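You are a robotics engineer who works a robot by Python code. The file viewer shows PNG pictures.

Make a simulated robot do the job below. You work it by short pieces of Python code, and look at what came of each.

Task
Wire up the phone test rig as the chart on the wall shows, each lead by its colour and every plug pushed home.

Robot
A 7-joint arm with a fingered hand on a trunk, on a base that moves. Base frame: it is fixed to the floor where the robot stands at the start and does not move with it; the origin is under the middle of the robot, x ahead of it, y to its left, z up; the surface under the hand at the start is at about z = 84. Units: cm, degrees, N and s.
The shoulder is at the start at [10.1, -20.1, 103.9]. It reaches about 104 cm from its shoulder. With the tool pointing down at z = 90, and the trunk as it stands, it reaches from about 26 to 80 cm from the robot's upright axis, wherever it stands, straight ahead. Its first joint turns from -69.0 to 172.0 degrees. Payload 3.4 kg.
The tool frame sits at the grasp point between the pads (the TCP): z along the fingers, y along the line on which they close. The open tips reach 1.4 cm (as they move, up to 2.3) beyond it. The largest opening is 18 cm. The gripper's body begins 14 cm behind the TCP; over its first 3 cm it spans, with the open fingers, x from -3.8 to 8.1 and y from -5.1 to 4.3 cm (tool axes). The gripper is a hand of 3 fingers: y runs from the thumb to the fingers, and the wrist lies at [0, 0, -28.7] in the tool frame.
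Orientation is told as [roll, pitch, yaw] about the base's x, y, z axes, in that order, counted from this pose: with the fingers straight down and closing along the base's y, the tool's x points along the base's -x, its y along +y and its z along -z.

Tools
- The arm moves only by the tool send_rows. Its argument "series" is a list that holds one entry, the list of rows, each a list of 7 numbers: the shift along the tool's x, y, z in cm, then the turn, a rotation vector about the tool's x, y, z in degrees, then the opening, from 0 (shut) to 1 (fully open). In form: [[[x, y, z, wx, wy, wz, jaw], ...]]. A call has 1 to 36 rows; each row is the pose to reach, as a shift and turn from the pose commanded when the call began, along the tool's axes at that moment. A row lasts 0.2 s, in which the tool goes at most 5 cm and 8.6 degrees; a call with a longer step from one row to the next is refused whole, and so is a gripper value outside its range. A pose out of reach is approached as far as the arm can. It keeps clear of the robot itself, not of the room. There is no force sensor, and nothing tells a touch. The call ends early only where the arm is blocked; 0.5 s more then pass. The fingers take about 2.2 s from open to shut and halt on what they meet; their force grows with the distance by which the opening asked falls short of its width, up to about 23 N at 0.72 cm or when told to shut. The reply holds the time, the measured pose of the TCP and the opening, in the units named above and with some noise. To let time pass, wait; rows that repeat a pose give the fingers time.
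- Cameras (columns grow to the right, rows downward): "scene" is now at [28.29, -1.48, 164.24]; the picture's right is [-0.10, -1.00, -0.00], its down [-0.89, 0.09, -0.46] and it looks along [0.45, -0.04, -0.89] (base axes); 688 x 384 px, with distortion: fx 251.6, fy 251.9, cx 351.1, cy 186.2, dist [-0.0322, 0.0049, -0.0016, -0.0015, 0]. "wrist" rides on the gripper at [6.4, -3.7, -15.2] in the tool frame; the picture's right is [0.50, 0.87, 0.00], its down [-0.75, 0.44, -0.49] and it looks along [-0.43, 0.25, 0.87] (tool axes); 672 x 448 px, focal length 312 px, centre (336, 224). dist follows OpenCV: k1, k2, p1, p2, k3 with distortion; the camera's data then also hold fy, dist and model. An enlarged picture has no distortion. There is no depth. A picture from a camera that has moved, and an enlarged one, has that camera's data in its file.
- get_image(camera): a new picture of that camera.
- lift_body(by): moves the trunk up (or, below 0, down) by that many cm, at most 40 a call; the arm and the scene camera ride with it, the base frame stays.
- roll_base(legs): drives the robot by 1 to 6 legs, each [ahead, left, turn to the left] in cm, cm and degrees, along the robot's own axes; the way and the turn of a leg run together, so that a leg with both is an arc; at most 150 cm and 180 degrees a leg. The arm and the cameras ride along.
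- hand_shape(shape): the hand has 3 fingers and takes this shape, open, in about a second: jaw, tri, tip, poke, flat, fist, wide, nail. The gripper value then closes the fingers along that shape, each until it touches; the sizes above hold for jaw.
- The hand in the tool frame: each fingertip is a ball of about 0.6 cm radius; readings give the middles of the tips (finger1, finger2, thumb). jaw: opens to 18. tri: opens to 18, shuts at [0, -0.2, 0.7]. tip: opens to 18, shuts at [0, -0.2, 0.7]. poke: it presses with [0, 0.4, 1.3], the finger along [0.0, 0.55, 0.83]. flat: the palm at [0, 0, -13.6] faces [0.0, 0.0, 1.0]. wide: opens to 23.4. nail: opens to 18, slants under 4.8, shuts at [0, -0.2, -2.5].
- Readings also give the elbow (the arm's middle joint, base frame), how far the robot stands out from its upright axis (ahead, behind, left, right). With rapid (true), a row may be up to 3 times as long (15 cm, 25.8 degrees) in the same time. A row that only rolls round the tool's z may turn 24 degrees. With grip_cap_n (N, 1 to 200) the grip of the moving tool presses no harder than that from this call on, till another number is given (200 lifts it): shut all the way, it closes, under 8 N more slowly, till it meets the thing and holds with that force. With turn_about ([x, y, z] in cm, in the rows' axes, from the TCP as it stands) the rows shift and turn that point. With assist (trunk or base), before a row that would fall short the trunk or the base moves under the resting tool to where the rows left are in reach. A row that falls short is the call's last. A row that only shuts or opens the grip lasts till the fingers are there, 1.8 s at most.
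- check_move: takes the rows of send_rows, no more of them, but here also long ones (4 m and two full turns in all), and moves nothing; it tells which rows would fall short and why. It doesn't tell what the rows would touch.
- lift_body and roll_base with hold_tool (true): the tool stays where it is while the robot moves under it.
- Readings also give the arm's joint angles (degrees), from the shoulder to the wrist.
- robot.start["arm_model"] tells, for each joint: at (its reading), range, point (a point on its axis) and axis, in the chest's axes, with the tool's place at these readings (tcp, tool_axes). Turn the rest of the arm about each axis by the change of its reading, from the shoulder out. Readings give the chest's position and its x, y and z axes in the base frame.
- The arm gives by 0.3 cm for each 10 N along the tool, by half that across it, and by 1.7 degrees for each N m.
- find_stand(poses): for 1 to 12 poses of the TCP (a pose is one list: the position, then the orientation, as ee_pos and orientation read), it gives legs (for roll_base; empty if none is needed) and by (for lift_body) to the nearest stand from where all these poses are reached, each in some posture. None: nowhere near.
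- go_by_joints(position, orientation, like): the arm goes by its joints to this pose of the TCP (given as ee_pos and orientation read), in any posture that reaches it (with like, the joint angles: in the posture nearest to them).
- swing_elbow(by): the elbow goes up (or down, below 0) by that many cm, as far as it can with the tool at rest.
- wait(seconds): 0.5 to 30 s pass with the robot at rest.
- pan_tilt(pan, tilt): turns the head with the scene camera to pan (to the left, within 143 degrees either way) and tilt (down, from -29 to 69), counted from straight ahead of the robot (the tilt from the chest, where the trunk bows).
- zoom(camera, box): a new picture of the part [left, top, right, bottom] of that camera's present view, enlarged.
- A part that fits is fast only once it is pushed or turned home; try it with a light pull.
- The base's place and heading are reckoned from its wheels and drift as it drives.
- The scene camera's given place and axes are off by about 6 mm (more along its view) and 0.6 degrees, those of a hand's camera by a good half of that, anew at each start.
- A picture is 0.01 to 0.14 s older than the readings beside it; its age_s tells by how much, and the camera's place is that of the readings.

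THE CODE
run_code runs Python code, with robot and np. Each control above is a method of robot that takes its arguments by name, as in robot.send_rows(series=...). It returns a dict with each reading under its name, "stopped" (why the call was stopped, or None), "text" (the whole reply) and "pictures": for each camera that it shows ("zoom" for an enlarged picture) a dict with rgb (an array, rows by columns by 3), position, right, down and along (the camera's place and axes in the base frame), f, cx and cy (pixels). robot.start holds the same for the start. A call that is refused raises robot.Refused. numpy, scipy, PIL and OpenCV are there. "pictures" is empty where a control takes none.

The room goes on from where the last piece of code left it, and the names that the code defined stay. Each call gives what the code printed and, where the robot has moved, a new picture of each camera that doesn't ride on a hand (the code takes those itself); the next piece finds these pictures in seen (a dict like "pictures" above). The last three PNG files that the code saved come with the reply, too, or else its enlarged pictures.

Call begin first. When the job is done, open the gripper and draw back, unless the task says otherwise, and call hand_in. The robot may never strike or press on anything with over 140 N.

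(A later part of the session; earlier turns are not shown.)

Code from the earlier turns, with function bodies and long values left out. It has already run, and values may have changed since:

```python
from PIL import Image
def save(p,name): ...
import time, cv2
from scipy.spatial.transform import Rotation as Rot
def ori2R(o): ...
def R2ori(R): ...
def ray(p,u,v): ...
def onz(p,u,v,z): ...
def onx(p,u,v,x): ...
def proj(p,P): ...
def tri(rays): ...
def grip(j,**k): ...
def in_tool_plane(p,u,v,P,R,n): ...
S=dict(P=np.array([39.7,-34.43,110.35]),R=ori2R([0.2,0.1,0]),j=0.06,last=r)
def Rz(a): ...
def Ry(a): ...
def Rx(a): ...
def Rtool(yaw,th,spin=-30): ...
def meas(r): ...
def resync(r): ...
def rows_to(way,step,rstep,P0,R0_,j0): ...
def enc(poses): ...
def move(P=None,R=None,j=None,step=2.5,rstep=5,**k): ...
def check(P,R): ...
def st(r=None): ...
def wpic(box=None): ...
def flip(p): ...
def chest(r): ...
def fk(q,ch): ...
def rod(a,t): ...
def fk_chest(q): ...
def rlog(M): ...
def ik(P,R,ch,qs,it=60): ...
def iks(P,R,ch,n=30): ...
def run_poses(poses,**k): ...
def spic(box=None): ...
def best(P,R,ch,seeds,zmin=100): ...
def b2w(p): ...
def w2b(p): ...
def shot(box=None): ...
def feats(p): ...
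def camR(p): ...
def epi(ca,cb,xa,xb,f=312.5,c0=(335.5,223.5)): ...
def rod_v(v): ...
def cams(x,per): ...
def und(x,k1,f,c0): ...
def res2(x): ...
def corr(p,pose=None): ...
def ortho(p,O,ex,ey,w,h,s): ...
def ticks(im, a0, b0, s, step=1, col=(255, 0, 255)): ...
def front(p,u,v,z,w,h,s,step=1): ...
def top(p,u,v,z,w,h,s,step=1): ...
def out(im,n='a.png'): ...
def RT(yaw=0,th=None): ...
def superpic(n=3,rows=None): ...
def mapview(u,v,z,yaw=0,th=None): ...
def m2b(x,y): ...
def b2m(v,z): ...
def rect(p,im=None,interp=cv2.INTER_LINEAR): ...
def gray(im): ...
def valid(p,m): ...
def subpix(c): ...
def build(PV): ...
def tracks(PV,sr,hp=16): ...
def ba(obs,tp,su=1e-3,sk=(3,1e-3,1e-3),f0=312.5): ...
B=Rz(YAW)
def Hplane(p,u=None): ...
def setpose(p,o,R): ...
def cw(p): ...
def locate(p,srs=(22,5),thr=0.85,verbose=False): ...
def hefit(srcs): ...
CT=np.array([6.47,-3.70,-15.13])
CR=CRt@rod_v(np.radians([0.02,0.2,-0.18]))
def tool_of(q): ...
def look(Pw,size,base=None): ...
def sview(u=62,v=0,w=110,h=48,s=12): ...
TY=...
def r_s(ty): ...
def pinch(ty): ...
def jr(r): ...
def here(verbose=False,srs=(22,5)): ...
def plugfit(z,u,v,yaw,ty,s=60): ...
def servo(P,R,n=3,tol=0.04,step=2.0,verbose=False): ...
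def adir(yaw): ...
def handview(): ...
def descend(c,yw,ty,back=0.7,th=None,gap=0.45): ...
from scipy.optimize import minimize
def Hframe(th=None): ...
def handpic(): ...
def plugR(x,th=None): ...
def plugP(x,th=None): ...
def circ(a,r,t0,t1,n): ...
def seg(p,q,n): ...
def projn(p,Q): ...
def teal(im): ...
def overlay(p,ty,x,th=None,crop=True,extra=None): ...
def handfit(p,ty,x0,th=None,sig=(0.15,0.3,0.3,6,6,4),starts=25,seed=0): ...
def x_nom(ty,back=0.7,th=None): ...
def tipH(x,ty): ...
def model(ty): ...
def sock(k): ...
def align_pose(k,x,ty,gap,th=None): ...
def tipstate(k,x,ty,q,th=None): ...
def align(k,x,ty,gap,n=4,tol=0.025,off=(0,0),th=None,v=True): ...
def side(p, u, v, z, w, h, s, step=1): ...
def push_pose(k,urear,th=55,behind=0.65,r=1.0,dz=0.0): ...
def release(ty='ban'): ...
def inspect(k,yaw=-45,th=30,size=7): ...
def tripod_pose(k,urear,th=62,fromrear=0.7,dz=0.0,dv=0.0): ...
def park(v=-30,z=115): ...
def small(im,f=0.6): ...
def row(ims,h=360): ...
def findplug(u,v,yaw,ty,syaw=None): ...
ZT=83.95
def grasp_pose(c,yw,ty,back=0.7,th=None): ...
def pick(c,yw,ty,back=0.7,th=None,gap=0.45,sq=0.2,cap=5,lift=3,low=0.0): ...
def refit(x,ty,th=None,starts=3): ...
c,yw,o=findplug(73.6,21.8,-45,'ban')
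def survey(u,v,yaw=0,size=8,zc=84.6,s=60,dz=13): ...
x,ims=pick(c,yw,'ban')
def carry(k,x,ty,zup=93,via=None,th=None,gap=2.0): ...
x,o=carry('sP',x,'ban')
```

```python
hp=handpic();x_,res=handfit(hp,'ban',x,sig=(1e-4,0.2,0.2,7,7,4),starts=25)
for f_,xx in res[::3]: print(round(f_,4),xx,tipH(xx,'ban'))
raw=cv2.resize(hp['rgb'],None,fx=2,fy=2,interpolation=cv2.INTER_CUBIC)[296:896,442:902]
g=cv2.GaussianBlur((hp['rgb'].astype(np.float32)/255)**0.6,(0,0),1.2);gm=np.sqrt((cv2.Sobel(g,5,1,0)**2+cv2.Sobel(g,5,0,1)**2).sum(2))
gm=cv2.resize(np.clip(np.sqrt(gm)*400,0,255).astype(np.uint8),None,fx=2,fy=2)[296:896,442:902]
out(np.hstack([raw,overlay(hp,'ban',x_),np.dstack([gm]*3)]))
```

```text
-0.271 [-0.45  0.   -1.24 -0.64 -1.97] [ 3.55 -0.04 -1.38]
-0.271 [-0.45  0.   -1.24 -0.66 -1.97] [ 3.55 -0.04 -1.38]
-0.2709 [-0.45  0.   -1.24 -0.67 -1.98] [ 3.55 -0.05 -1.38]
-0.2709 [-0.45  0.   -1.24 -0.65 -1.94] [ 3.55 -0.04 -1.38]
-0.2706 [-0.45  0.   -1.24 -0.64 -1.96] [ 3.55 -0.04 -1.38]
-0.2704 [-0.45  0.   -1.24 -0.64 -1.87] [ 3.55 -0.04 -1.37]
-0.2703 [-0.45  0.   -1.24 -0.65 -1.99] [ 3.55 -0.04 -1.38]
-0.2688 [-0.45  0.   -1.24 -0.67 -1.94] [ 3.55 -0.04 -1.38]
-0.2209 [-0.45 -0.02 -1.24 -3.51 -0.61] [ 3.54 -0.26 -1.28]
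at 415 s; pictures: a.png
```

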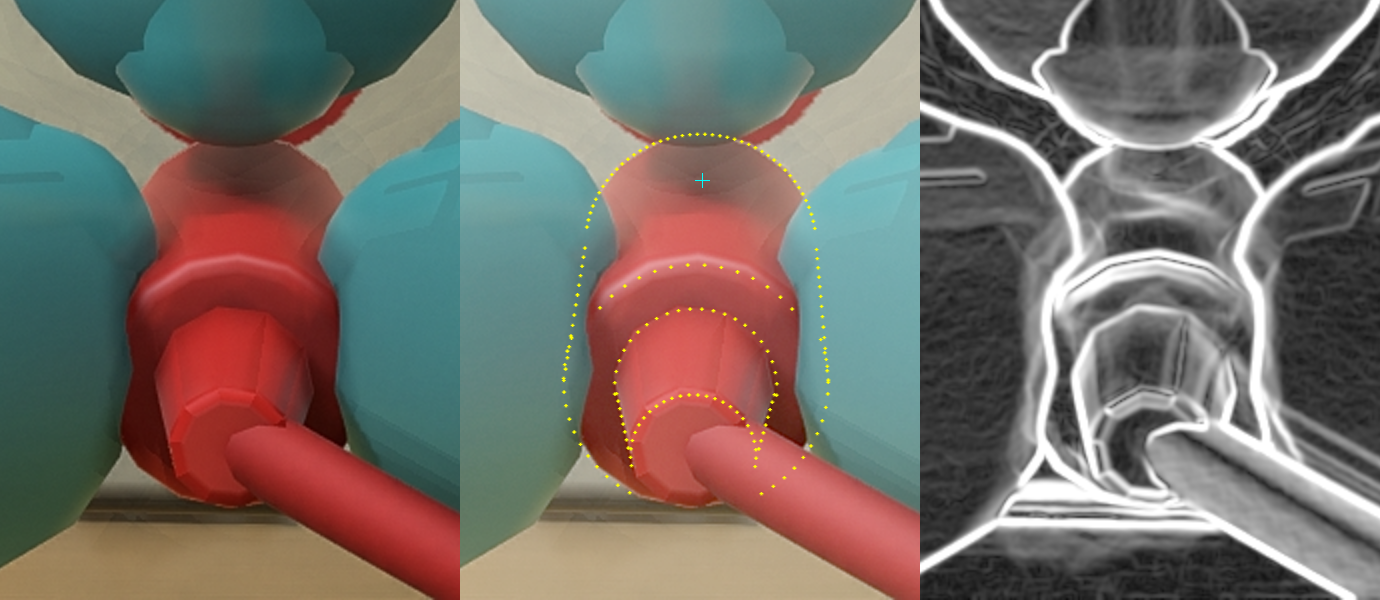

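```python
x=x_
def crop(im): return im[100:420,206:466]
def start(k,x,ty,depth=0.55,th=None,gap=0.3,off=(0,0),stp=0.2):
    x,hp,q=align(k,x,ty,gap,n=4,tol=0.035,th=th,off=off,v=False);tip,ang=tipstate(k,x,ty,q,th);print('aligned',tip,ang,x);ims=[overlay(hp,ty,x,th)];z0=x[2];d=tip[0];P0=tool_of(q)[0];d0=d
    while d<depth-0.06:
        cor=np.clip(np.array(off)-tip[1:],-0.1,0.1)*0.7 if d<0.1 else np.zeros(2)
        r=move(S['P']+b2w([min(stp,depth-d),*cor]),step=0.3);r=robot.wait(seconds=0.5)
        x,hp,f_=refit(x,ty,th);q=here();tip,ang=tipstate(k,x,ty,q,th);d=d0+w2b(tool_of(q)[0]-P0)[0];lag=w2b(S['P']-tool_of(q)[0])
        print(' d',round(d,2),'tip',tip[1:],'ang',ang,'x',x[1:],'lag',lag)
        if x[2]<z0-0.13 or lag[0]>0.45 or not S['ok']: break
    ims.append(overlay(hp,ty,x,th));return x,d,ims
x,d,ims=start('sP',x,'ban');out(row(ims,420))
```

```text
aligned [-0.3   0.1   0.26] [-1.3   1.86  0.09] [-0.45  0.12 -1.09 -3.01  1.41]
 d -0.06 tip [-0.46  0.33] ang [-7.5   4.11  0.15] x [ 0.09 -1.1  -9.19  3.69] lag [0.12 0.17 0.22]
 d 0.04 tip [-0.52  0.43] ang [-10.42   8.19   0.17] x [  0.09  -1.21 -12.1    7.8 ] lag [0.22 0.11 0.21]
 d 0.26 tip [-0.53  0.4 ] ang [-10.84   8.78   0.16] x [  0.09  -1.21 -12.52   8.36] lag [0.2  0.16 0.22]
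 d 0.49 tip [-0.6   0.49] ang [-12.65  10.25   0.19] x [  0.1   -1.26 -14.31   9.84] lag [0.18 0.12 0.18]
at 426 s; pictures: scene, a.png
```

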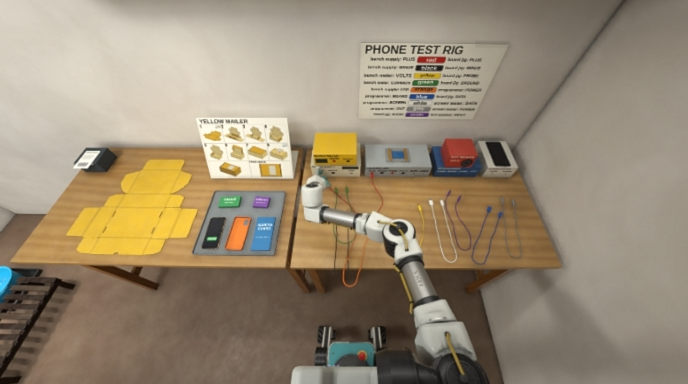

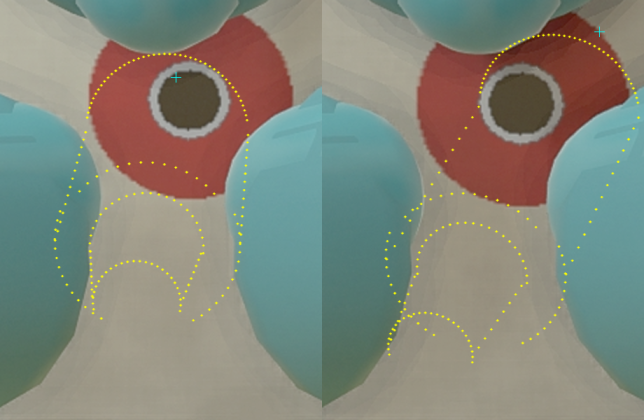

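```python
move(S['P']+b2w([-3,0,3]),j=jr(1.8));park();out(sview(v=20,u=60,w=70,h=48,s=13),'b.png')
```

```text
at 433 s; pictures: scene, b.png
```

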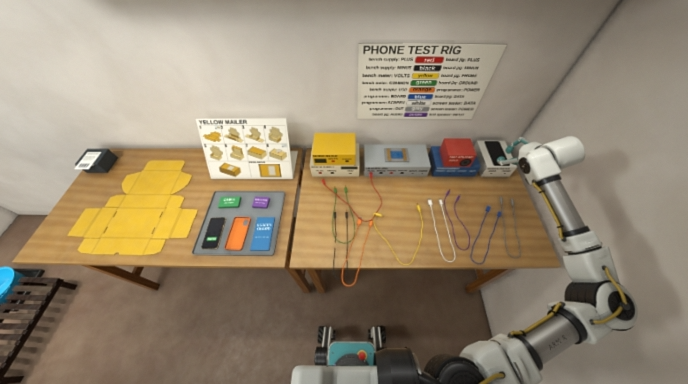

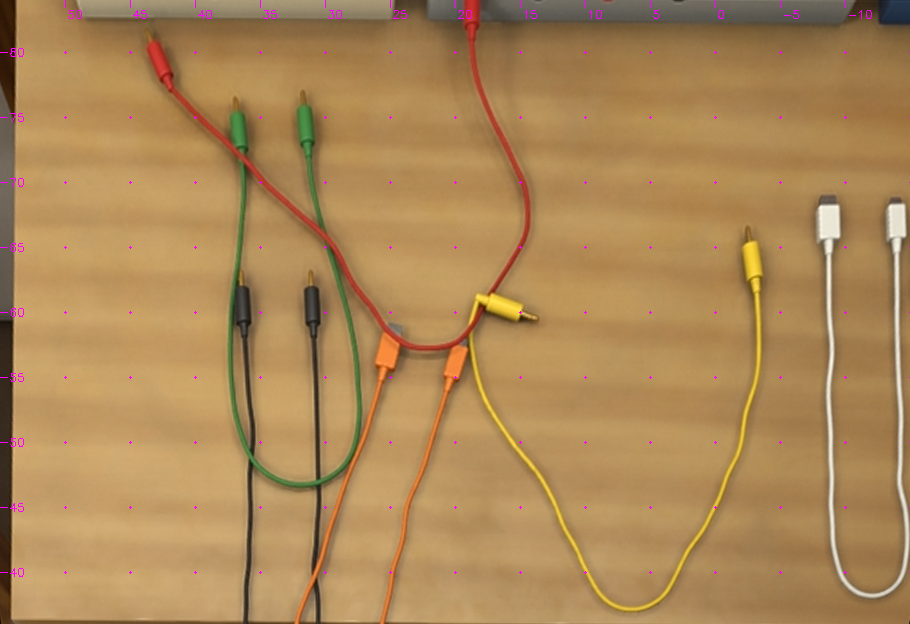

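```python
c,yw,o=findplug(78.6,44,20,'ban')
Pg,Rg=descend(c,yw,'ban',gap=0.3)
hs=[]
def rep(tag):
    r=robot.wait(seconds=0.7);q=here();P,R=tool_of(q);ft=np.array([P+R@np.array(t) for t in r['fingertips']])
    print(tag,'tool',w2b(P-Pg),'lag',w2b(S['P']-P),'rot',np.degrees(rlog(R@Rg.T)),'ballz',ft[:,2],r['fingertips'],r['gripper_width']);hs.append(crop(handview()['rgb']))
move(S['P']-[0,0,0.5],step=0.5);rep('a')
move(j=jr(1.5),grip_cap_n=2);move(S['P']-[0,0,0.3],step=0.3);rep('b')
move(S['P']-[0,0,0.3],step=0.3);rep('c')
move(j=jr(1.34));rep('d')
move(j=jr(1.18));rep('e')
out(np.hstack(hs));out(o,'b.png')
```

```text
STOPPED None ['out of reach, approached as far as the arm can: row 25 (row 25: the arm is stretched; short by 0.8 cm and 0.0 degrees)']
plug [76.53 42.55] 28.1
a tool [ 0.02 -0.13  0.13] lag [ 0.09  0.28 -0.28] rot [-0.05 -0.25 -0.01] ballz [84.69 86.68 84.74] [[1.54, 0.94, 0.66], [-1.5, 0.92, 0.7], [-0.01, -1.51, 0.72]] 2.11
b tool [-0.03 -0.03  0.05] lag [ 0.14  0.18 -0.51] rot [ 0.01 -0.43  0.08] ballz [84.63 86.34 84.7 ] [[1.37, 0.75, 0.69], [-1.29, 0.82, 0.85], [0.06, -1.39, 0.68]] 1.74
c tool [-0.04 -0.03  0.06] lag [ 0.15  0.19 -0.81] rot [-0.06 -0.59  0.07] ballz [84.63 86.34 84.77] [[1.37, 0.75, 0.69], [-1.29, 0.82, 0.85], [-0.08, -1.38, 0.72]] 1.68
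d tool [ 0.01 -0.05 -0.09] lag [ 0.1   0.21 -0.66] rot [-0.02 -0.48  0.03] ballz [84.64 86.17 84.74] [[1.13, 0.77, 0.71], [-1.26, 0.6, 0.71], [0.0, -1.12, 0.6]] 1.53
e tool [ 0.06 -0.13 -0.24] lag [ 0.05  0.28 -0.52] rot [-0.02 -0.41 -0.02] ballz [84.62 85.73 84.66] [[0.81, 0.53, 0.71], [-0.86, 0.51, 0.71], [0.05, -0.93, 0.57]] 1.05
at 455 s; pictures: scene, a.png, b.png
```

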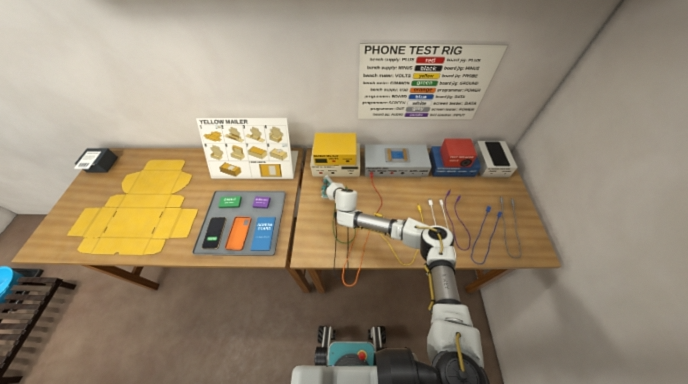

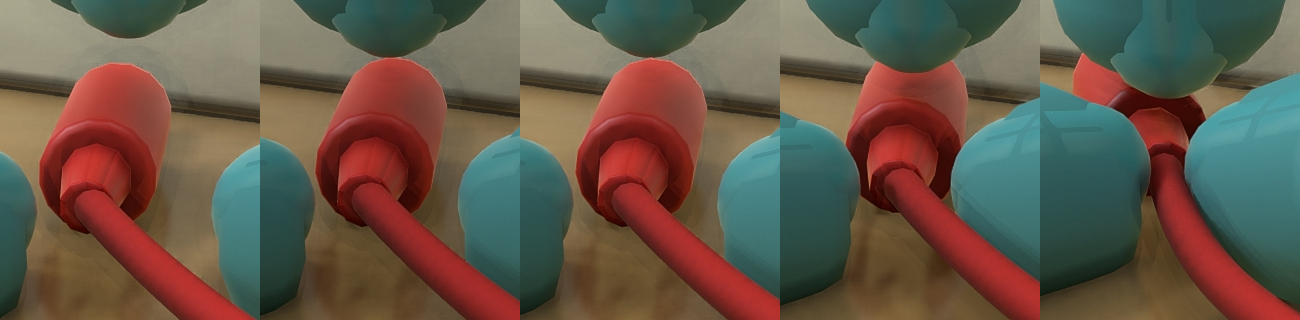

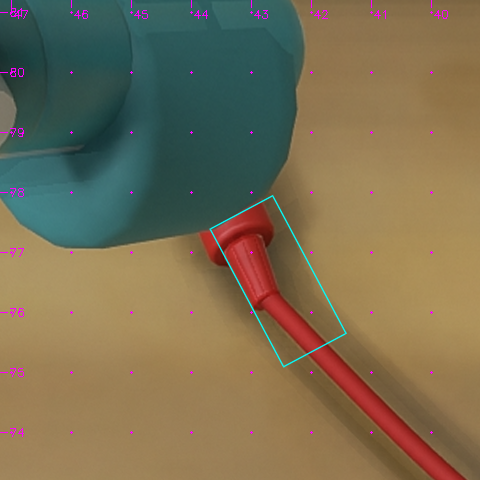

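```python
move(S['P']+[0,0,0.5]);move(j=jr(1.8));move(S['P']+[0,0,5]-b2w([1,0,0]),step=1)
ZT=84.0
def parts(ty):
    T=TY[ty];t=np.radians(np.arange(0,360,20));c=lambda a,r:np.c_[np.full(len(t),a),r*np.cos(t),r*np.sin(t)]
    bx=lambda a0,a1,w,h:np.array([(a,i*w,j*h) for a in(a0,a1) for i in(-1,1) for j in(-1,1)],float)
    w,h=T['w']/2,T['h']/2
    if T['rnd']: body=np.vstack([c(0.03,w),c(2.57,w)]);pr=T.get('pr',0.2);pin=np.vstack([c(2.6,pr),c(2.45+T['pin'],pr),c(2.6+T['pin'],pr*0.4)])
    else: body=np.vstack([bx(0,2.6,w-.08,h-.08),bx(.08,2.52,w,h-.08),bx(.08,2.52,w-.08,h)]);pin=bx(2.6,2.6+T['pin'],T['pw']/2,T['ph']/2)
    return body,np.vstack([c(0,T.get('r1',.36)),c(-1,T.get('r2',.262))]),pin
TY['A'].update(pw=1.2,ph=0.45);TY['C'].update(pw=0.83,ph=0.25);TY['jack'].update(pr=0.175);TY['bar'].update(pr=0.275)
def outline(p,ty,P,R,sp=5):
    hs=[cv2.convexHull(projn(p,P+b@R.T).astype(np.float32))[:,0] for b in parts(ty)];pts=[];nn=[];ww=[]
    for i,h in enumerate(hs):
        e=np.roll(h,-1,0)-h;L=np.linalg.norm(e,axis=1);cs=np.r_[0,np.cumsum(L)];s=np.linspace(0,cs[-1],(70,30,30)[i],endpoint=False);k=np.searchsorted(cs,s,side='right')-1
        q=h[k]+e[k]*((s-cs[k])/L[k])[:,None];n=np.c_[e[k,1],-e[k,0]]/L[k,None];keep=np.ones(len(q),bool)
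        for j,g in enumerate(hs):
            if j!=i:
                eg=np.roll(g,-1,0)-g;keep&=~np.all((eg[None,:,0]*(q[:,None,1]-g[None,:,1])-eg[None,:,1]*(q[:,None,0]-g[None,:,0]))>0,1)
        pts.append(q[keep]);nn.append(n[keep])
    return np.vstack(pts),np.vstack(nn)
def silfit(p,ty,posef,sig,nrand=1500,starts=6,pw=0.002):
    im=(p['rgb'].astype(np.float32)/255)**0.6;tm=teal(p['rgb']).astype(np.float32);n=len(sig);sig=np.array(sig,float)
    P,R=posef(np.zeros(n));pxcm=p['f']/((P-p['position'])@p['along']);G={d:cv2.GaussianBlur(im,(0,0),max(0.8,d*pxcm*0.6)) for d in (0.12,0.035)}
    sm=lambda I,q:cv2.remap(I,q[None,:,0].astype(np.float32),q[None,:,1].astype(np.float32),cv2.INTER_LINEAR,borderMode=cv2.BORDER_REPLICATE)[0]
    def sc(y,d):
        q,nn=outline(p,ty,*posef(y*sig));a,b=q+nn*d*pxcm,q-nn*d*pxcm;m=np.maximum(sm(tm,a),sm(tm,b))
        return -np.mean(np.sqrt(np.linalg.norm(sm(G[d],a)-sm(G[d],b),axis=1))*(1-m)+0.2*m)+pw*np.sum(y*y)
    c=sorted([(sc(y,0.12),i,y) for i,y in enumerate(np.random.default_rng(0).uniform(-1,1,(nrand,n)))],key=lambda a:a[0])[:starts];res=[]
    for _,_,y in c:
        for d,s_ in ((0.12,0.12),(0.035,0.05)): o=minimize(sc,y,args=(d,),method='Nelder-Mead',options=dict(initial_simplex=y+np.vstack([np.zeros(n),np.eye(n)*s_]),xatol=0.004,fatol=1e-4,maxfev=200));y=o.x
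        res.append((o.fun,y*sig))
    f_,y=min(res,key=lambda a:a[0]);o=p['rgb'].copy()
    for a in outline(p,ty,*posef(y))[0]: cv2.circle(o,tuple(np.round(a*16).astype(int)),16,(0,255,255),-1,cv2.LINE_AA,4)
    return y,f_,o
def findplug(u,v,yaw,ty,syaw=0,th=22,rng=1.2):
    P=w2b(S['P'])
    if P[2]<94: move(b2w([min(P[0],75),P[1],95]),step=2.5)
    move(b2w([min(u,74),v,95.5]),RT(syaw,th),rstep=7,step=3);S['last']=robot.wait(seconds=0.5)
    zc=ZT+TY[ty]['h']/2-0.03;q=here();z=flip(look(b2w([u,v,zc]),7,q))
    pf=lambda y:(b2w([u+y[0],v+y[1],zc])-1.3*adir(yaw+y[2]),B@Rz(yaw+y[2]))
    y,f_,o=silfit(z,ty,pf,(rng,rng,18),nrand=4000);c=np.array([u+y[0],v+y[1]]);print('plug',c,round(yaw+y[2],1),round(f_,3));return c,yaw+y[2],o
t=time.time();c,yw,o=findplug(78.8,43.5,25,'ban');print(time.time()-t);out(o)
```

```text
plug [77.98 44.03] 36.5 -0.409
15.552168130874634
at 462 s; pictures: scene, a.png
```

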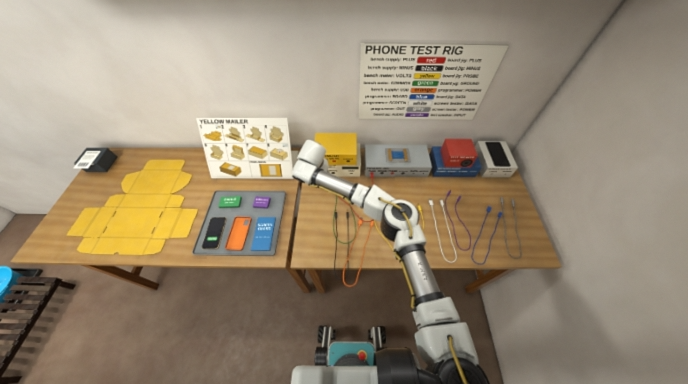

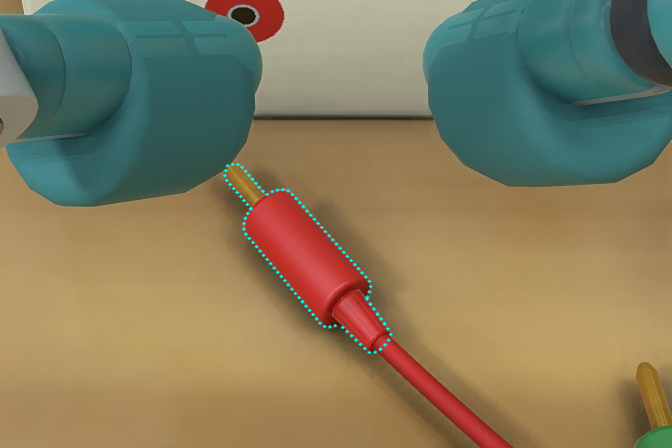

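```python
move(S['P']-b2w([2,0,0]))
Pg,Rg=descend(c,yw,'ban',gap=0.35)
hs=[]
move(S['P']-[0,0,0.55],step=0.5);rep('a')
move(j=jr(1.52),grip_cap_n=2);move(S['P']-[0,0,0.2],step=0.3);rep('b')
move(j=jr(1.36));rep('c')
move(j=jr(1.2));rep('d')
robot.wait(seconds=1.5);rep('e')
out(np.hstack(hs))
```

```text
a tool [ 0.14 -0.16  0.07] lag [ 0.01  0.31 -0.3 ] rot [-0.4 -0.2  0. ] ballz [84.65 86.51 84.72] [[1.37, 0.65, 0.61], [-1.34, 0.72, 0.58], [0.04, -1.52, 0.61]] 2.23
b tool [ 0.12 -0.19 -0.03] lag [ 0.03  0.34 -0.4 ] rot [-0.38 -0.24 -0.06] ballz [84.65 86.26 84.83] [[1.18, 0.73, 0.71], [-1.25, 0.71, 0.71], [-0.07, -1.22, 0.58]] 1.69
c tool [ 0.12 -0.18 -0.08] lag [ 0.03  0.33 -0.36] rot [-0.4  -0.18 -0.03] ballz [84.76 85.92 84.76] [[0.98, 0.68, 0.64], [-0.87, 0.51, 0.66], [-0.02, -1.23, 0.56]] 1.56
d tool [ 0.11 -0.17 -0.07] lag [ 0.04  0.32 -0.36] rot [-0.39 -0.17 -0.03] ballz [84.76 85.92 84.76] [[1.04, 0.68, 0.58], [-0.87, 0.51, 0.66], [-0.02, -1.23, 0.56]] 1.57
e tool [ 0.11 -0.17 -0.07] lag [ 0.04  0.32 -0.36] rot [-0.39 -0.17 -0.03] ballz [84.76 85.92 84.76] [[1.04, 0.68, 0.58], [-0.87, 0.51, 0.66], [-0.02, -1.23, 0.56]] 1.57
at 479 s; pictures: scene, a.png
```

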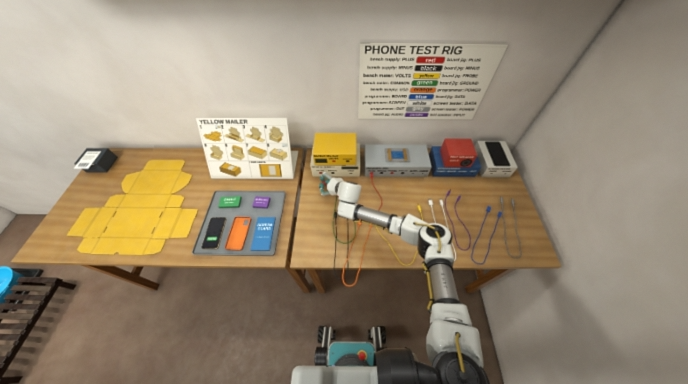

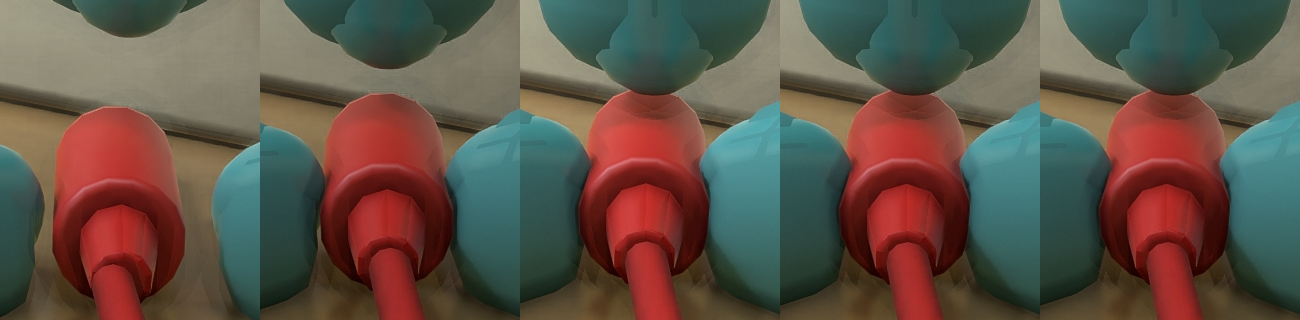

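```python
move(S['P']+[0,0,0.8],step=0.4);move(S['P']+[0,0,1.0],step=0.5)
x=x_nom('ban');x[0]+=-0.05;x[2]-=0.15;ims=[]
for i in range(4):
    r=robot.wait(seconds=3 if i else 0.5);hp=handpic();x,res=handfit(hp,'ban',x,sig=(1e-4,0.15,0.15,5,5),starts=5);print(r['clock'],x,round(res[0][0],3),r['fingertips'],r['gripper_width']);ims.append(overlay(hp,'ban',x))
out(row(ims,400))
```

```text
481.1 [-0.56 -0.03 -1.14  3.06  0.71] -0.439 [[1.14, 0.53, 0.58], [-0.87, 0.51, 0.66], [0.04, -1.27, 0.78]] 1.54
484.1 [-0.56  0.03 -1.13  0.62  1.24] -0.421 [[1.06, 0.59, 0.69], [-0.82, 0.5, 0.58], [0.02, -1.25, 0.61]] 1.53
487.1 [-0.56  0.03 -1.13  0.65  1.27] -0.419 [[1.14, 0.67, 0.72], [-0.82, 0.5, 0.58], [0.02, -1.25, 0.61]] 1.53
490.1 [-0.56  0.03 -1.16  1.59  0.8 ] -0.442 [[1.14, 0.67, 0.72], [-0.82, 0.44, 0.69], [0.01, -1.36, 0.67]] 1.18
at 490 s; pictures: scene, a.png
```

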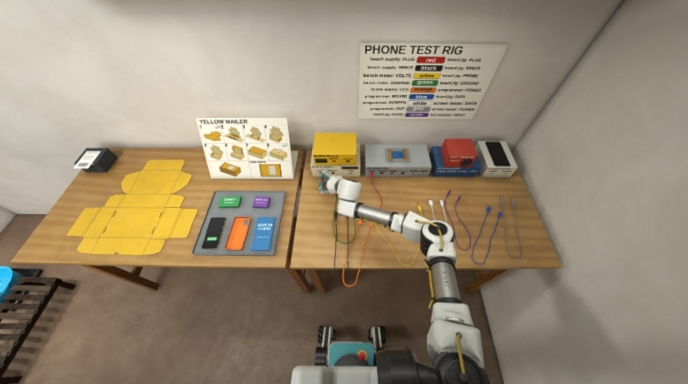

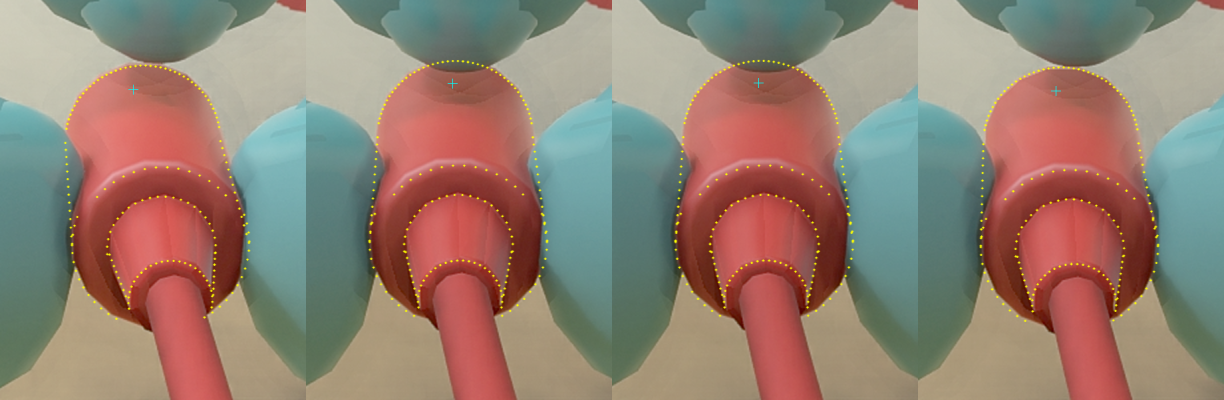

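```python
r=move(j=jr(0.95),grip_cap_n=2.5);ims=[]
for i in range(5):
    r=robot.wait(seconds=3 if i else 0.5);hp=handpic();x,res=handfit(hp,'ban',x,sig=(1e-4,0.15,0.15,5,5),starts=4);print(r['clock'],x,round(res[0][0],3),r['fingertips'],r['gripper_width']);ims.append(overlay(hp,'ban',x))
out(row(ims,330))
```

```text
491.2 [-0.56  0.03 -1.11  0.98  1.02] -0.336 [[0.91, 0.78, 0.72], [-0.62, 0.38, 0.64], [-0.01, -1.18, 0.72]] 1.03
494.2 [-0.56  0.06 -1.16  0.8   0.87] -0.346 [[1.1, 0.54, 0.73], [-0.62, 0.38, 0.64], [0.02, -1.11, 0.72]] 0.89
497.2 [-0.56  0.08 -1.12 -0.25  1.04] -0.332 [[1.11, 0.68, 0.82], [-0.62, 0.38, 0.64], [0.02, -1.11, 0.72]] 0.88
500.2 [-0.56  0.06 -1.14  1.03  1.13] -0.341 [[1.02, 0.74, 0.64], [-0.62, 0.38, 0.64], [0.02, -1.11, 0.72]] 0.97
503.2 [-0.56  0.06 -1.13  1.    0.99] -0.339 [[1.02, 0.74, 0.64], [-0.62, 0.38, 0.64], [0.02, -1.11, 0.72]] 0.97
at 503 s; pictures: scene, a.png
```

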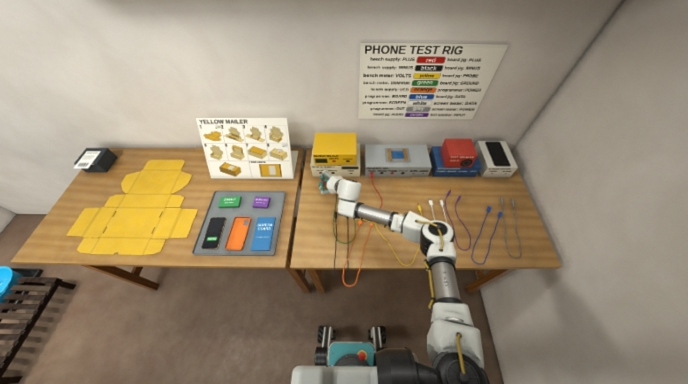

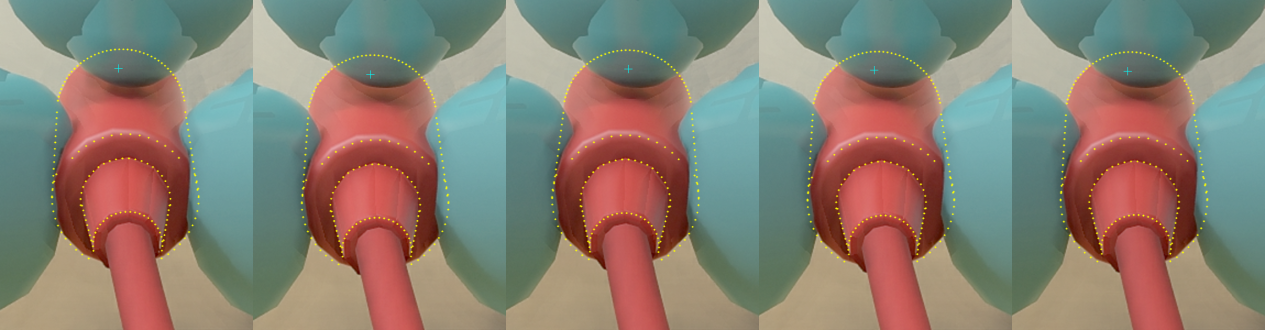

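```python
class Lost(Exception): pass
def refit(x,ty,th=None,starts=3,lim=-0.2):
    hp=handpic();a=x[0];x2,res=handfit(hp,ty,x,th,sig=(1e-4,0.12,0.12,4,4,3),starts=starts);x2[0]=a
    if res[0][0]>lim: out(overlay(hp,ty,x2,th));raise Lost(str((res[0][0],x2)))
    return x2,hp,res[0][0]
P,R=align_pose('sP',x,'ban',1.2)
move(S['P']+b2w([-1.5,0,1.0]),step=0.8);move(P-b2w([0.5,0,0]),R,step=0.8,rstep=4);move(P,R)
x,d,ims=start('sP',x,'ban');out(row(ims,420))
```

```text
Traceback (most recent call last):
  File "code66", line 9, in <module>
    x,d,ims=start('sP',x,'ban');out(row(ims,420))
            ~~~~~^^^^^^^^^^^^^^
  File "code59", line 5, in start
    x,hp,q=align(k,x,ty,gap,n=4,tol=0.035,th=th,off=off,v=False);tip,ang=tipstate(k,x,ty,q,th);print('aligned',tip,ang,x);ims=[overlay(hp,ty,x,th)];z0=x[2];d=tip[0];P0=tool_of(q)[0];d0=d
           ~~~~~^^^^^^^^^^^^^^^^^^^^^^^^^^^^^^^^^^^^^^^^^^^^^^^^
  File "code44", line 4, in align
    S['last']=robot.wait(seconds=0.5);x,hp,f_=refit(x,ty,th);q=here();tip,ang=tipstate(k,x,ty,q,th)
                                              ~~~~~^^^^^^^^^
  File "code66", line 5, in refit
    if res[0][0]>lim: out(overlay(hp,ty,x2,th));raise Lost(str((res[0][0],x2)))
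                                                ^^^^^^^^^^^^^^^^^^^^^^^^^^^^^^^
Lost: (np.float64(-0.12008584797144857), array([-0.56, -0.08, -1.08,  1.17,  6.88]))
at 512 s; pictures: scene, a.png
```

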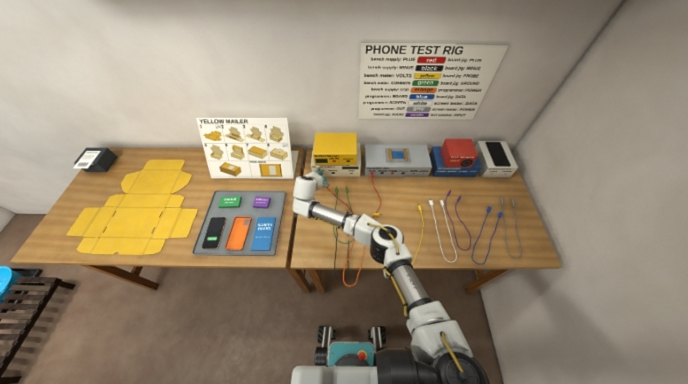

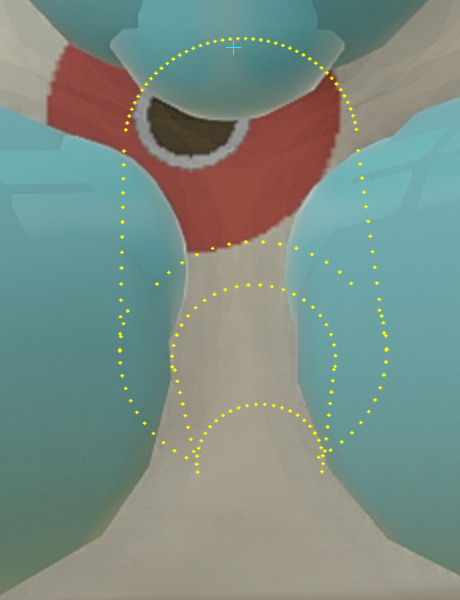

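```python
st();print(Rot.from_matrix(S['R']@RT().T).as_euler('ZYX',degrees=True))
import glob,os
fs=sorted(glob.glob('*zoom.png'),key=lambda f:int(f.split('_')[0]))[-4:];print(fs)
out(np.hstack([np.array(Image.open(f))[::-1,::-1][100:420,186:486,:3] for f in fs]),'a.png')
move(S['P']+b2w([-3,0,3]),j=jr(1.8));park();out(sview(v=25,u=66,w=60,h=36,s=13),'b.png')
```

```text
P [82.58 36.84 88.42] err [-0.2  -0.15  0.04] rerr [-0.08 -0.17 -0.13] w 0.69 elbow [36.74, 15.39, 111.0] q [71.2, -9.6, -89.3, 52.4, 26.0, -68.5, 20.8]
[-4.92  5.51  0.32]
[]
Traceback (most recent call last):
  File "code67", line 5, in <module>
    out(np.hstack([np.array(Image.open(f))[::-1,::-1][100:420,186:486,:3] for f in fs]),'a.png')
        ~~~~~~~~~^^^^^^^^^^^^^^^^^^^^^^^^^^^^^^^^^^^^^^^^^^^^^^^^^^^^^^^^^^^^^^^^^^^^^^
ValueError: need at least one array to concatenate
at 512 s; pictures: none, as the robot has not moved
```

```python
LOG=[]
def handpic():
    z=corr(wpic([279,164,391,238.67]));p=flip(setpose(z,CT,CR));LOG.append((S['last'].get('clock'),p['rgb'][100:420,206:466].copy()));del LOG[:-40];return p
def showlog(n=8,name='c.png'):
    L=[]
    for t_,im in LOG[-n:]:
        im=small(im,0.65);cv2.putText(im,str(t_),(2,12),0,0.4,(255,255,0));L.append(im)
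    out(np.hstack(L),name)
move(S['P']+b2w([-3,0,3]),j=jr(1.8));park();out(sview(v=25,u=66,w=60,h=36,s=13),'b.png')
```

```text
at 518 s; pictures: scene, b.png
```

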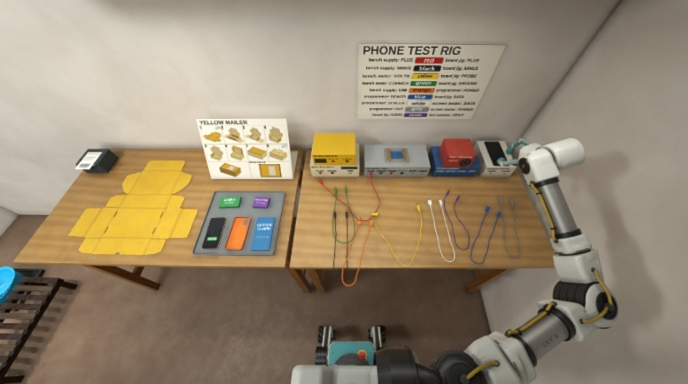

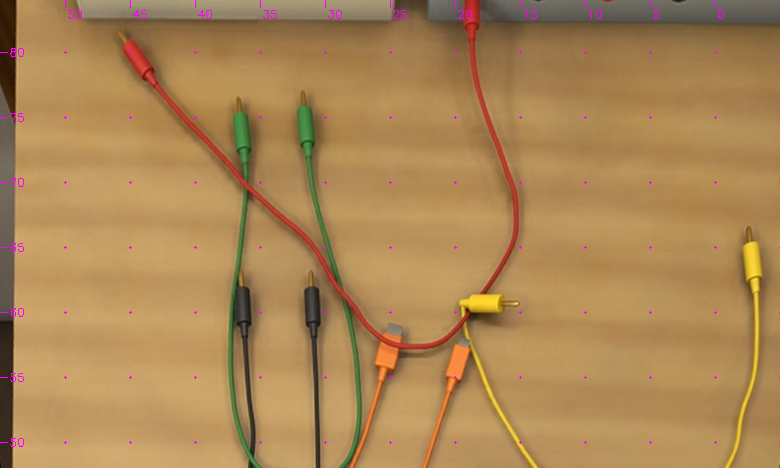

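```python
import inspect as _insp
def handfit(p,ty,x0,th=None,sig=(0.15,0.3,0.3,6,6,4),starts=25,seed=0,nr=3000):
    Pm,Tm=model(ty);im=(p['rgb'].astype(np.float32)/255)**0.6;tm=cv2.dilate(teal(p['rgb']).astype(np.uint8),np.ones((5,5),np.uint8)).astype(np.float32)
    x0=np.array(x0,float);sig=np.array(sig[:len(x0)],float);L={};Hf=Hframe(th);RC=camR(p);A=RC.T@Hf;b=-RC.T@p['position'];PT=np.vstack([Pm,Pm+0.01*Tm]);N=len(Pm);cc=np.array([p['cx'],p['cy']])
    for sb in (3,1.2):
        g=cv2.GaussianBlur(im,(0,0),sb);L[sb]=(cv2.Sobel(g,cv2.CV_32F,1,0)*sb,cv2.Sobel(g,cv2.CV_32F,0,1)*sb)
    def sc(y,sb):
        x=x0+y*sig;a1,a2=np.radians(x[3:5]);a3=np.radians(x[5]) if len(x)>5 else 0
        c1,s1_,c2,s2_,c3,s3_=np.cos(a1),np.sin(a1),np.cos(a2),np.sin(a2),np.cos(a3),np.sin(a3)
        R=np.array([[c1,-s1_,0],[s1_,c1,0],[0,0,1]])@np.array([[c2,0,-s2_],[0,1,0],[s2_,0,c2]])@np.array([[1,0,0],[0,c3,-s3_],[0,s3_,c3]])
        q=PT@(A@R).T+(A@x[:3]+b);U=cc+p['f']*q[:,:2]/q[:,2:];uv=U[:N];t=U[N:]-uv;t/=np.sqrt((t*t).sum(1))[:,None]
        mp=uv.astype(np.float32)[None]
        gx=cv2.remap(L[sb][0],mp,None,cv2.INTER_LINEAR)[0];gy=cv2.remap(L[sb][1],mp,None,cv2.INTER_LINEAR)[0];m=cv2.remap(tm,mp,None,cv2.INTER_LINEAR)[0]
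        gn=np.sqrt(((gx*t[:,1:]-gy*t[:,:1])**2).sum(1));gt=np.sqrt(((gx*t[:,:1]+gy*t[:,1:])**2).sum(1))
        v=np.sqrt(np.minimum(gn,0.6)+0.01)-0.7*np.sqrt(np.minimum(gt,0.6)+0.01)
        return -np.mean(v*(1-m)+0.12*m)+0.003*np.sum(y*y)
    rng=np.random.default_rng(seed);n=len(x0);Y=rng.normal(size=(nr,n))*0.5;Y[0]=0
    c=sorted([(sc(y,3),i,y) for i,y in enumerate(Y)],key=lambda a:a[0])[:starts];res=[]
    for _,_,y in c:
        y=minimize(sc,y,args=(3,),method='Nelder-Mead',options=dict(initial_simplex=y+np.vstack([np.zeros(n),np.eye(n)*0.2]),xatol=0.05,fatol=1e-3,maxfev=120)).x
        o=minimize(sc,y,args=(1.2,),method='Nelder-Mead',options=dict(initial_simplex=y+np.vstack([np.zeros(n),np.eye(n)*0.1]),xatol=0.02,fatol=1e-4,maxfev=250));res.append((o.fun,x0+o.x*sig))
    res.sort(key=lambda a:a[0]);return res[0][1],res
def refit(x,ty,th=None,starts=3,lim=-0.2):
    hp=handpic();a=x[0];x2,res=handfit(hp,ty,x,th,sig=(1e-4,0.12,0.12,5,5,3),starts=starts,nr=800);x2[0]=a
    if res[0][0]>lim: out(overlay(hp,ty,x2,th));showlog();raise Lost(str((res[0][0],x2)))
    return x2,hp,res[0][0]
def pick(c,yw,ty,back=0.7,th=None,gap=0.35,rfin=None,cap=4,lift=2.4,press=0.45):
    Pg,Rg=descend(c,yw,ty,back,th,gap);rs=r_s(ty)
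    x0=x_nom(ty,back,th);x0[2]-=0.55;hp=handpic();xo,res=handfit(hp,ty,x0,th,sig=(1e-4,0.2,0.15,5,1.5,1),starts=4,nr=1000);print('open',xo-x0,round(res[0][0],3))
    if res[0][0]>-0.2 or abs(xo[1])>0.25 or abs(xo[2]-x0[2])>0.2: out(overlay(hp,ty,xo,th));raise Lost('not between fingers')
    move(S['P']-[0,0,0.5],step=0.5)
    move(j=jr(rs+0.15),grip_cap_n=2);move(S['P']-[0,0,press],step=0.3);move(j=jr(rs-0.02));S['last']=robot.wait(seconds=0.5);handpic()
    move(j=jr(rs-0.22 if rfin is None else rfin),grip_cap_n=cap);r=S['last']=robot.wait(seconds=0.7);q=here();e=B.T@(tool_of(q)[0]-Pg);print('closed',e,r['fingertips'],r['gripper_width']);handpic()
    move(S['P']+[0,0,1.2],step=0.4);move(S['P']+[0,0,lift-0.8],step=0.6);r=S['last']=robot.wait(seconds=0.5)
    x0=x_nom(ty,back,th);x0[0]+=0.05-(B@e)@adir(yw);x0[2]-=0.15
    hp=handpic();x,res=handfit(hp,ty,x0,th,sig=(1e-4,0.2,0.2,6,6,4),starts=4,nr=1500);print('lifted',r['clock'],'x',x,round(res[0][0],3),r['fingertips'],r['gripper_width'])
    if res[0][0]>-0.2: out(overlay(hp,ty,x,th));showlog();raise Lost('pick')
    return x,overlay(hp,ty,x,th)
def track(x,ty,tag='',th=None):
    r=S['last'];x,hp,f_=refit(x,ty,th);print(tag,r['clock'],x[1:],round(f_,3),r['fingertips'],r['gripper_width']);return x
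c,yw,o=findplug(79,45.4,35,'ban');out(o,'b.png');move(S['P']-b2w([2,0,0]))
x,o=pick(c,yw,'ban',cap=4)
P,R=align_pose('sP',x,'ban',1.2)
move(S['P']+b2w([-1.5,0,0.2]),step=0.8);x=track(x,'ban','back')
move(P-b2w([0.5,0,0]),R,step=0.8,rstep=4);x=track(x,'ban','turned')
move(P,R);x=track(x,'ban','gap1.2');q=here();print(tipstate('sP',x,'ban',q));showlog()
```

```text
plug [78.47 45.32] 35.0 -0.409
open [-0.   -0.02 -0.06  0.54  0.59] -0.495
closed [ 0.11 -0.23 -0.11] [[0.94, 0.72, 0.75], [-0.67, 0.27, 0.51], [0.07, -1.07, 0.59]] 1.38
lifted 541.0 x [-0.41  0.05 -1.14  1.38  1.19] -0.375 [[1.13, 0.72, 0.69], [-0.57, 0.42, 0.49], [0.06, -1.22, 0.6]] 1.39
back 541.9 [ 0.05 -1.15  1.45  1.55] -0.379 [[1.13, 0.72, 0.69], [-0.57, 0.42, 0.49], [0.06, -1.22, 0.6]] 1.39
turned 544.4 [ 0.03 -1.18  2.99  3.57] -0.335 [[1.13, 0.55, 0.71], [-0.57, 0.42, 0.49], [0.06, -1.22, 0.6]] 1.39
gap1.2 545.1 [ 0.03 -1.18  3.17  3.37] -0.333 [[1.13, 0.55, 0.71], [-0.57, 0.42, 0.49], [0.06, -1.22, 0.6]] 1.39
(array([-1.32, -0.23,  0.08]), array([1.63, 2.19, 0.  ]))
at 545 s; pictures: scene, b.png, c.png
```

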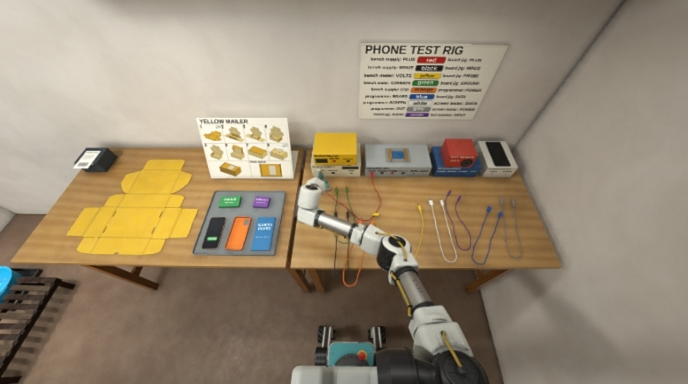

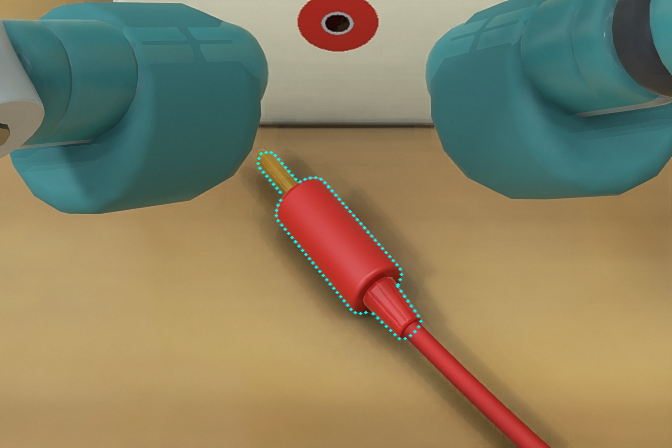

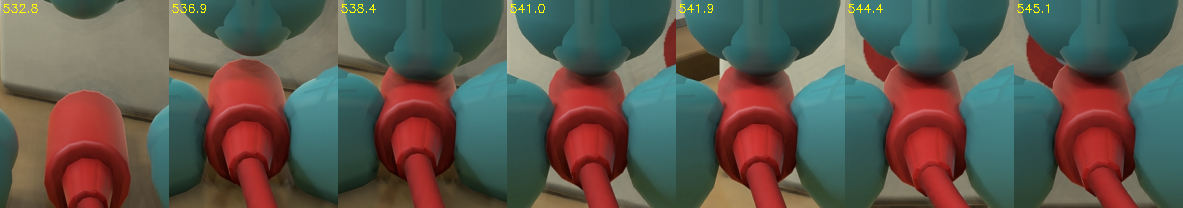

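```python
def start(k,x,ty,depth=0.55,th=None,gap=0.35,off=(0,0),stp=0.2,tol=0.05,atol=2.0,slip=0.13):
    for i in range(5):
        x,hp,f_=refit(x,ty,th);q=here();tip,ang=tipstate(k,x,ty,q,th);print('al',S['last']['clock'],tip,ang,x[1:],round(f_,2))
        if i==4 or (np.abs(tip[1:]-off).max()<tol and abs(tip[0]+gap)<0.15 and np.abs(ang).max()<atol): break
        P,R=align_pose(k,x,ty,gap,th);P=P+b2w([0,*off]);Pm,Rm=tool_of(q)
        if np.abs(ang).max()<atol*0.7: move(S['P']+b2w(np.r_[-gap,off]-tip),step=0.5)
        else: move(S['P']+P-Pm,R@Rm.T@S['R'],step=0.5,rstep=2)
    ims=[overlay(hp,ty,x,th)];z0=x[2];d=d0=tip[0];P0=tool_of(q)[0];C0=S['P'].copy()
    while d<depth-0.06:
        cor=np.clip(np.array(off)-tip[1:],-0.1,0.1)*0.8 if d<0.1 else np.zeros(2)
        r=move(S['P']+b2w([min(stp,depth-d),*cor]),step=0.3)
        x,hp,f_=refit(x,ty,th);q=here();tip,ang=tipstate(k,x,ty,q,th);d=d0+w2b(tool_of(q)[0]-P0)[0];lag=w2b(S['P']-C0-tool_of(q)[0]+P0)
        print(' d',round(d,2),'tip',tip[1:],'ang',ang,'x',x[1:],'lag',lag,round(f_,2))
        if x[2]<z0-slip or lag[0]>0.35 or not S['ok']: break
    ims.append(overlay(hp,ty,x,th));return x,d,ims
x,d,ims=start('sP',x,'ban');out(row(ims,360));showlog()
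```

```text
al 545.1 [-1.32 -0.23  0.08] [1.64 2.2  0.  ] [ 0.03 -1.18  3.18  3.38] -0.33
al 546.2 [-0.36  0.11  0.13] [-0.14  0.31  0.22] [ 0.04 -1.2   3.01  3.64] -0.31
al 547.4 [-0.36  0.18  0.2 ] [2.01 4.29 0.33] [ 0.02 -1.26  5.19  7.59] -0.3
al 548.5 [-0.43 -0.01 -0.01] [-0.04  0.03  0.04] [ 0.03 -1.26  4.97  7.57] -0.29
 d -0.15 tip [-0.12 -0.19] ang [-1.72 -1.57 -0.2 ] x [ 0.05 -1.26  3.28  5.94] lag [-0.08  0.02  0.08] -0.28
 d 0.02 tip [0.17 0.1 ] ang [1.32 2.48 0.22] x [ 0.02 -1.36  6.36 10.02] lag [-0.05 -0.01  0.04] -0.29
Traceback (most recent call last):
  File "code70", line 17, in <module>
    x,d,ims=start('sP',x,'ban');out(row(ims,360));showlog()
            ~~~~~^^^^^^^^^^^^^^
  File "code70", line 13, in start
    x,hp,f_=refit(x,ty,th);q=here();tip,ang=tipstate(k,x,ty,q,th);d=d0+w2b(tool_of(q)[0]-P0)[0];lag=w2b(S['P']-C0-tool_of(q)[0]+P0)
            ~~~~~^^^^^^^^^
  File "code69", line 26, in refit
    if res[0][0]>lim: out(overlay(hp,ty,x2,th));showlog();raise Lost(str((res[0][0],x2)))
                                                          ^^^^^^^^^^^^^^^^^^^^^^^^^^^^^^^
Lost: (np.float64(-0.10367513091132932), array([-0.41, -0.07, -1.3 , 12.36,  8.2 ]))
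at 552 s; pictures: scene, a.png, c.png
```

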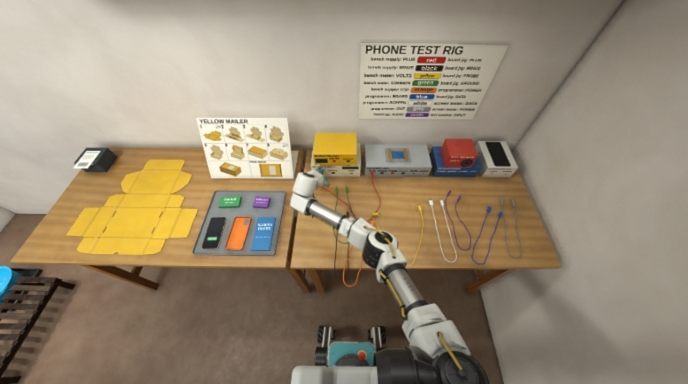

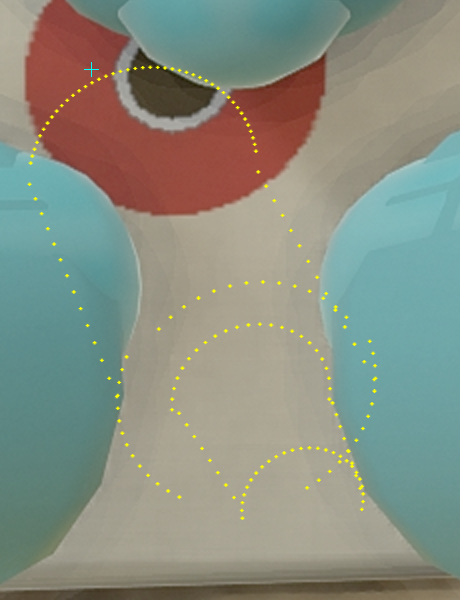

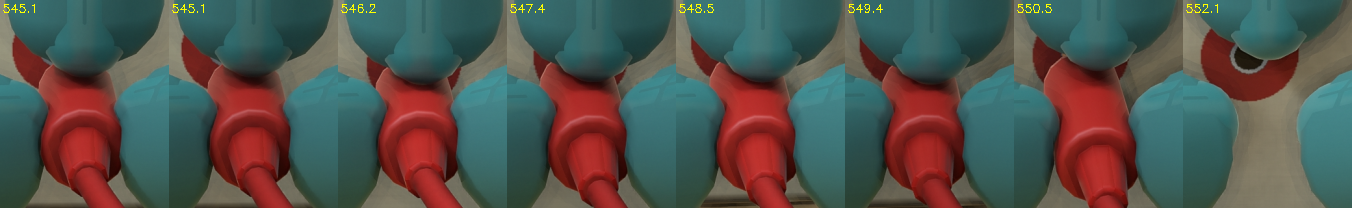

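```python
move(S['P']+b2w([-3,0,3]),j=jr(1.8))
c,yw,o=findplug(78.8,45.3,30,'ban',rng=1.5);out(o,'b.png')
```

```text
plug [77.08 46.36] 50.1 -0.409
at 560 s; pictures: scene, b.png
```

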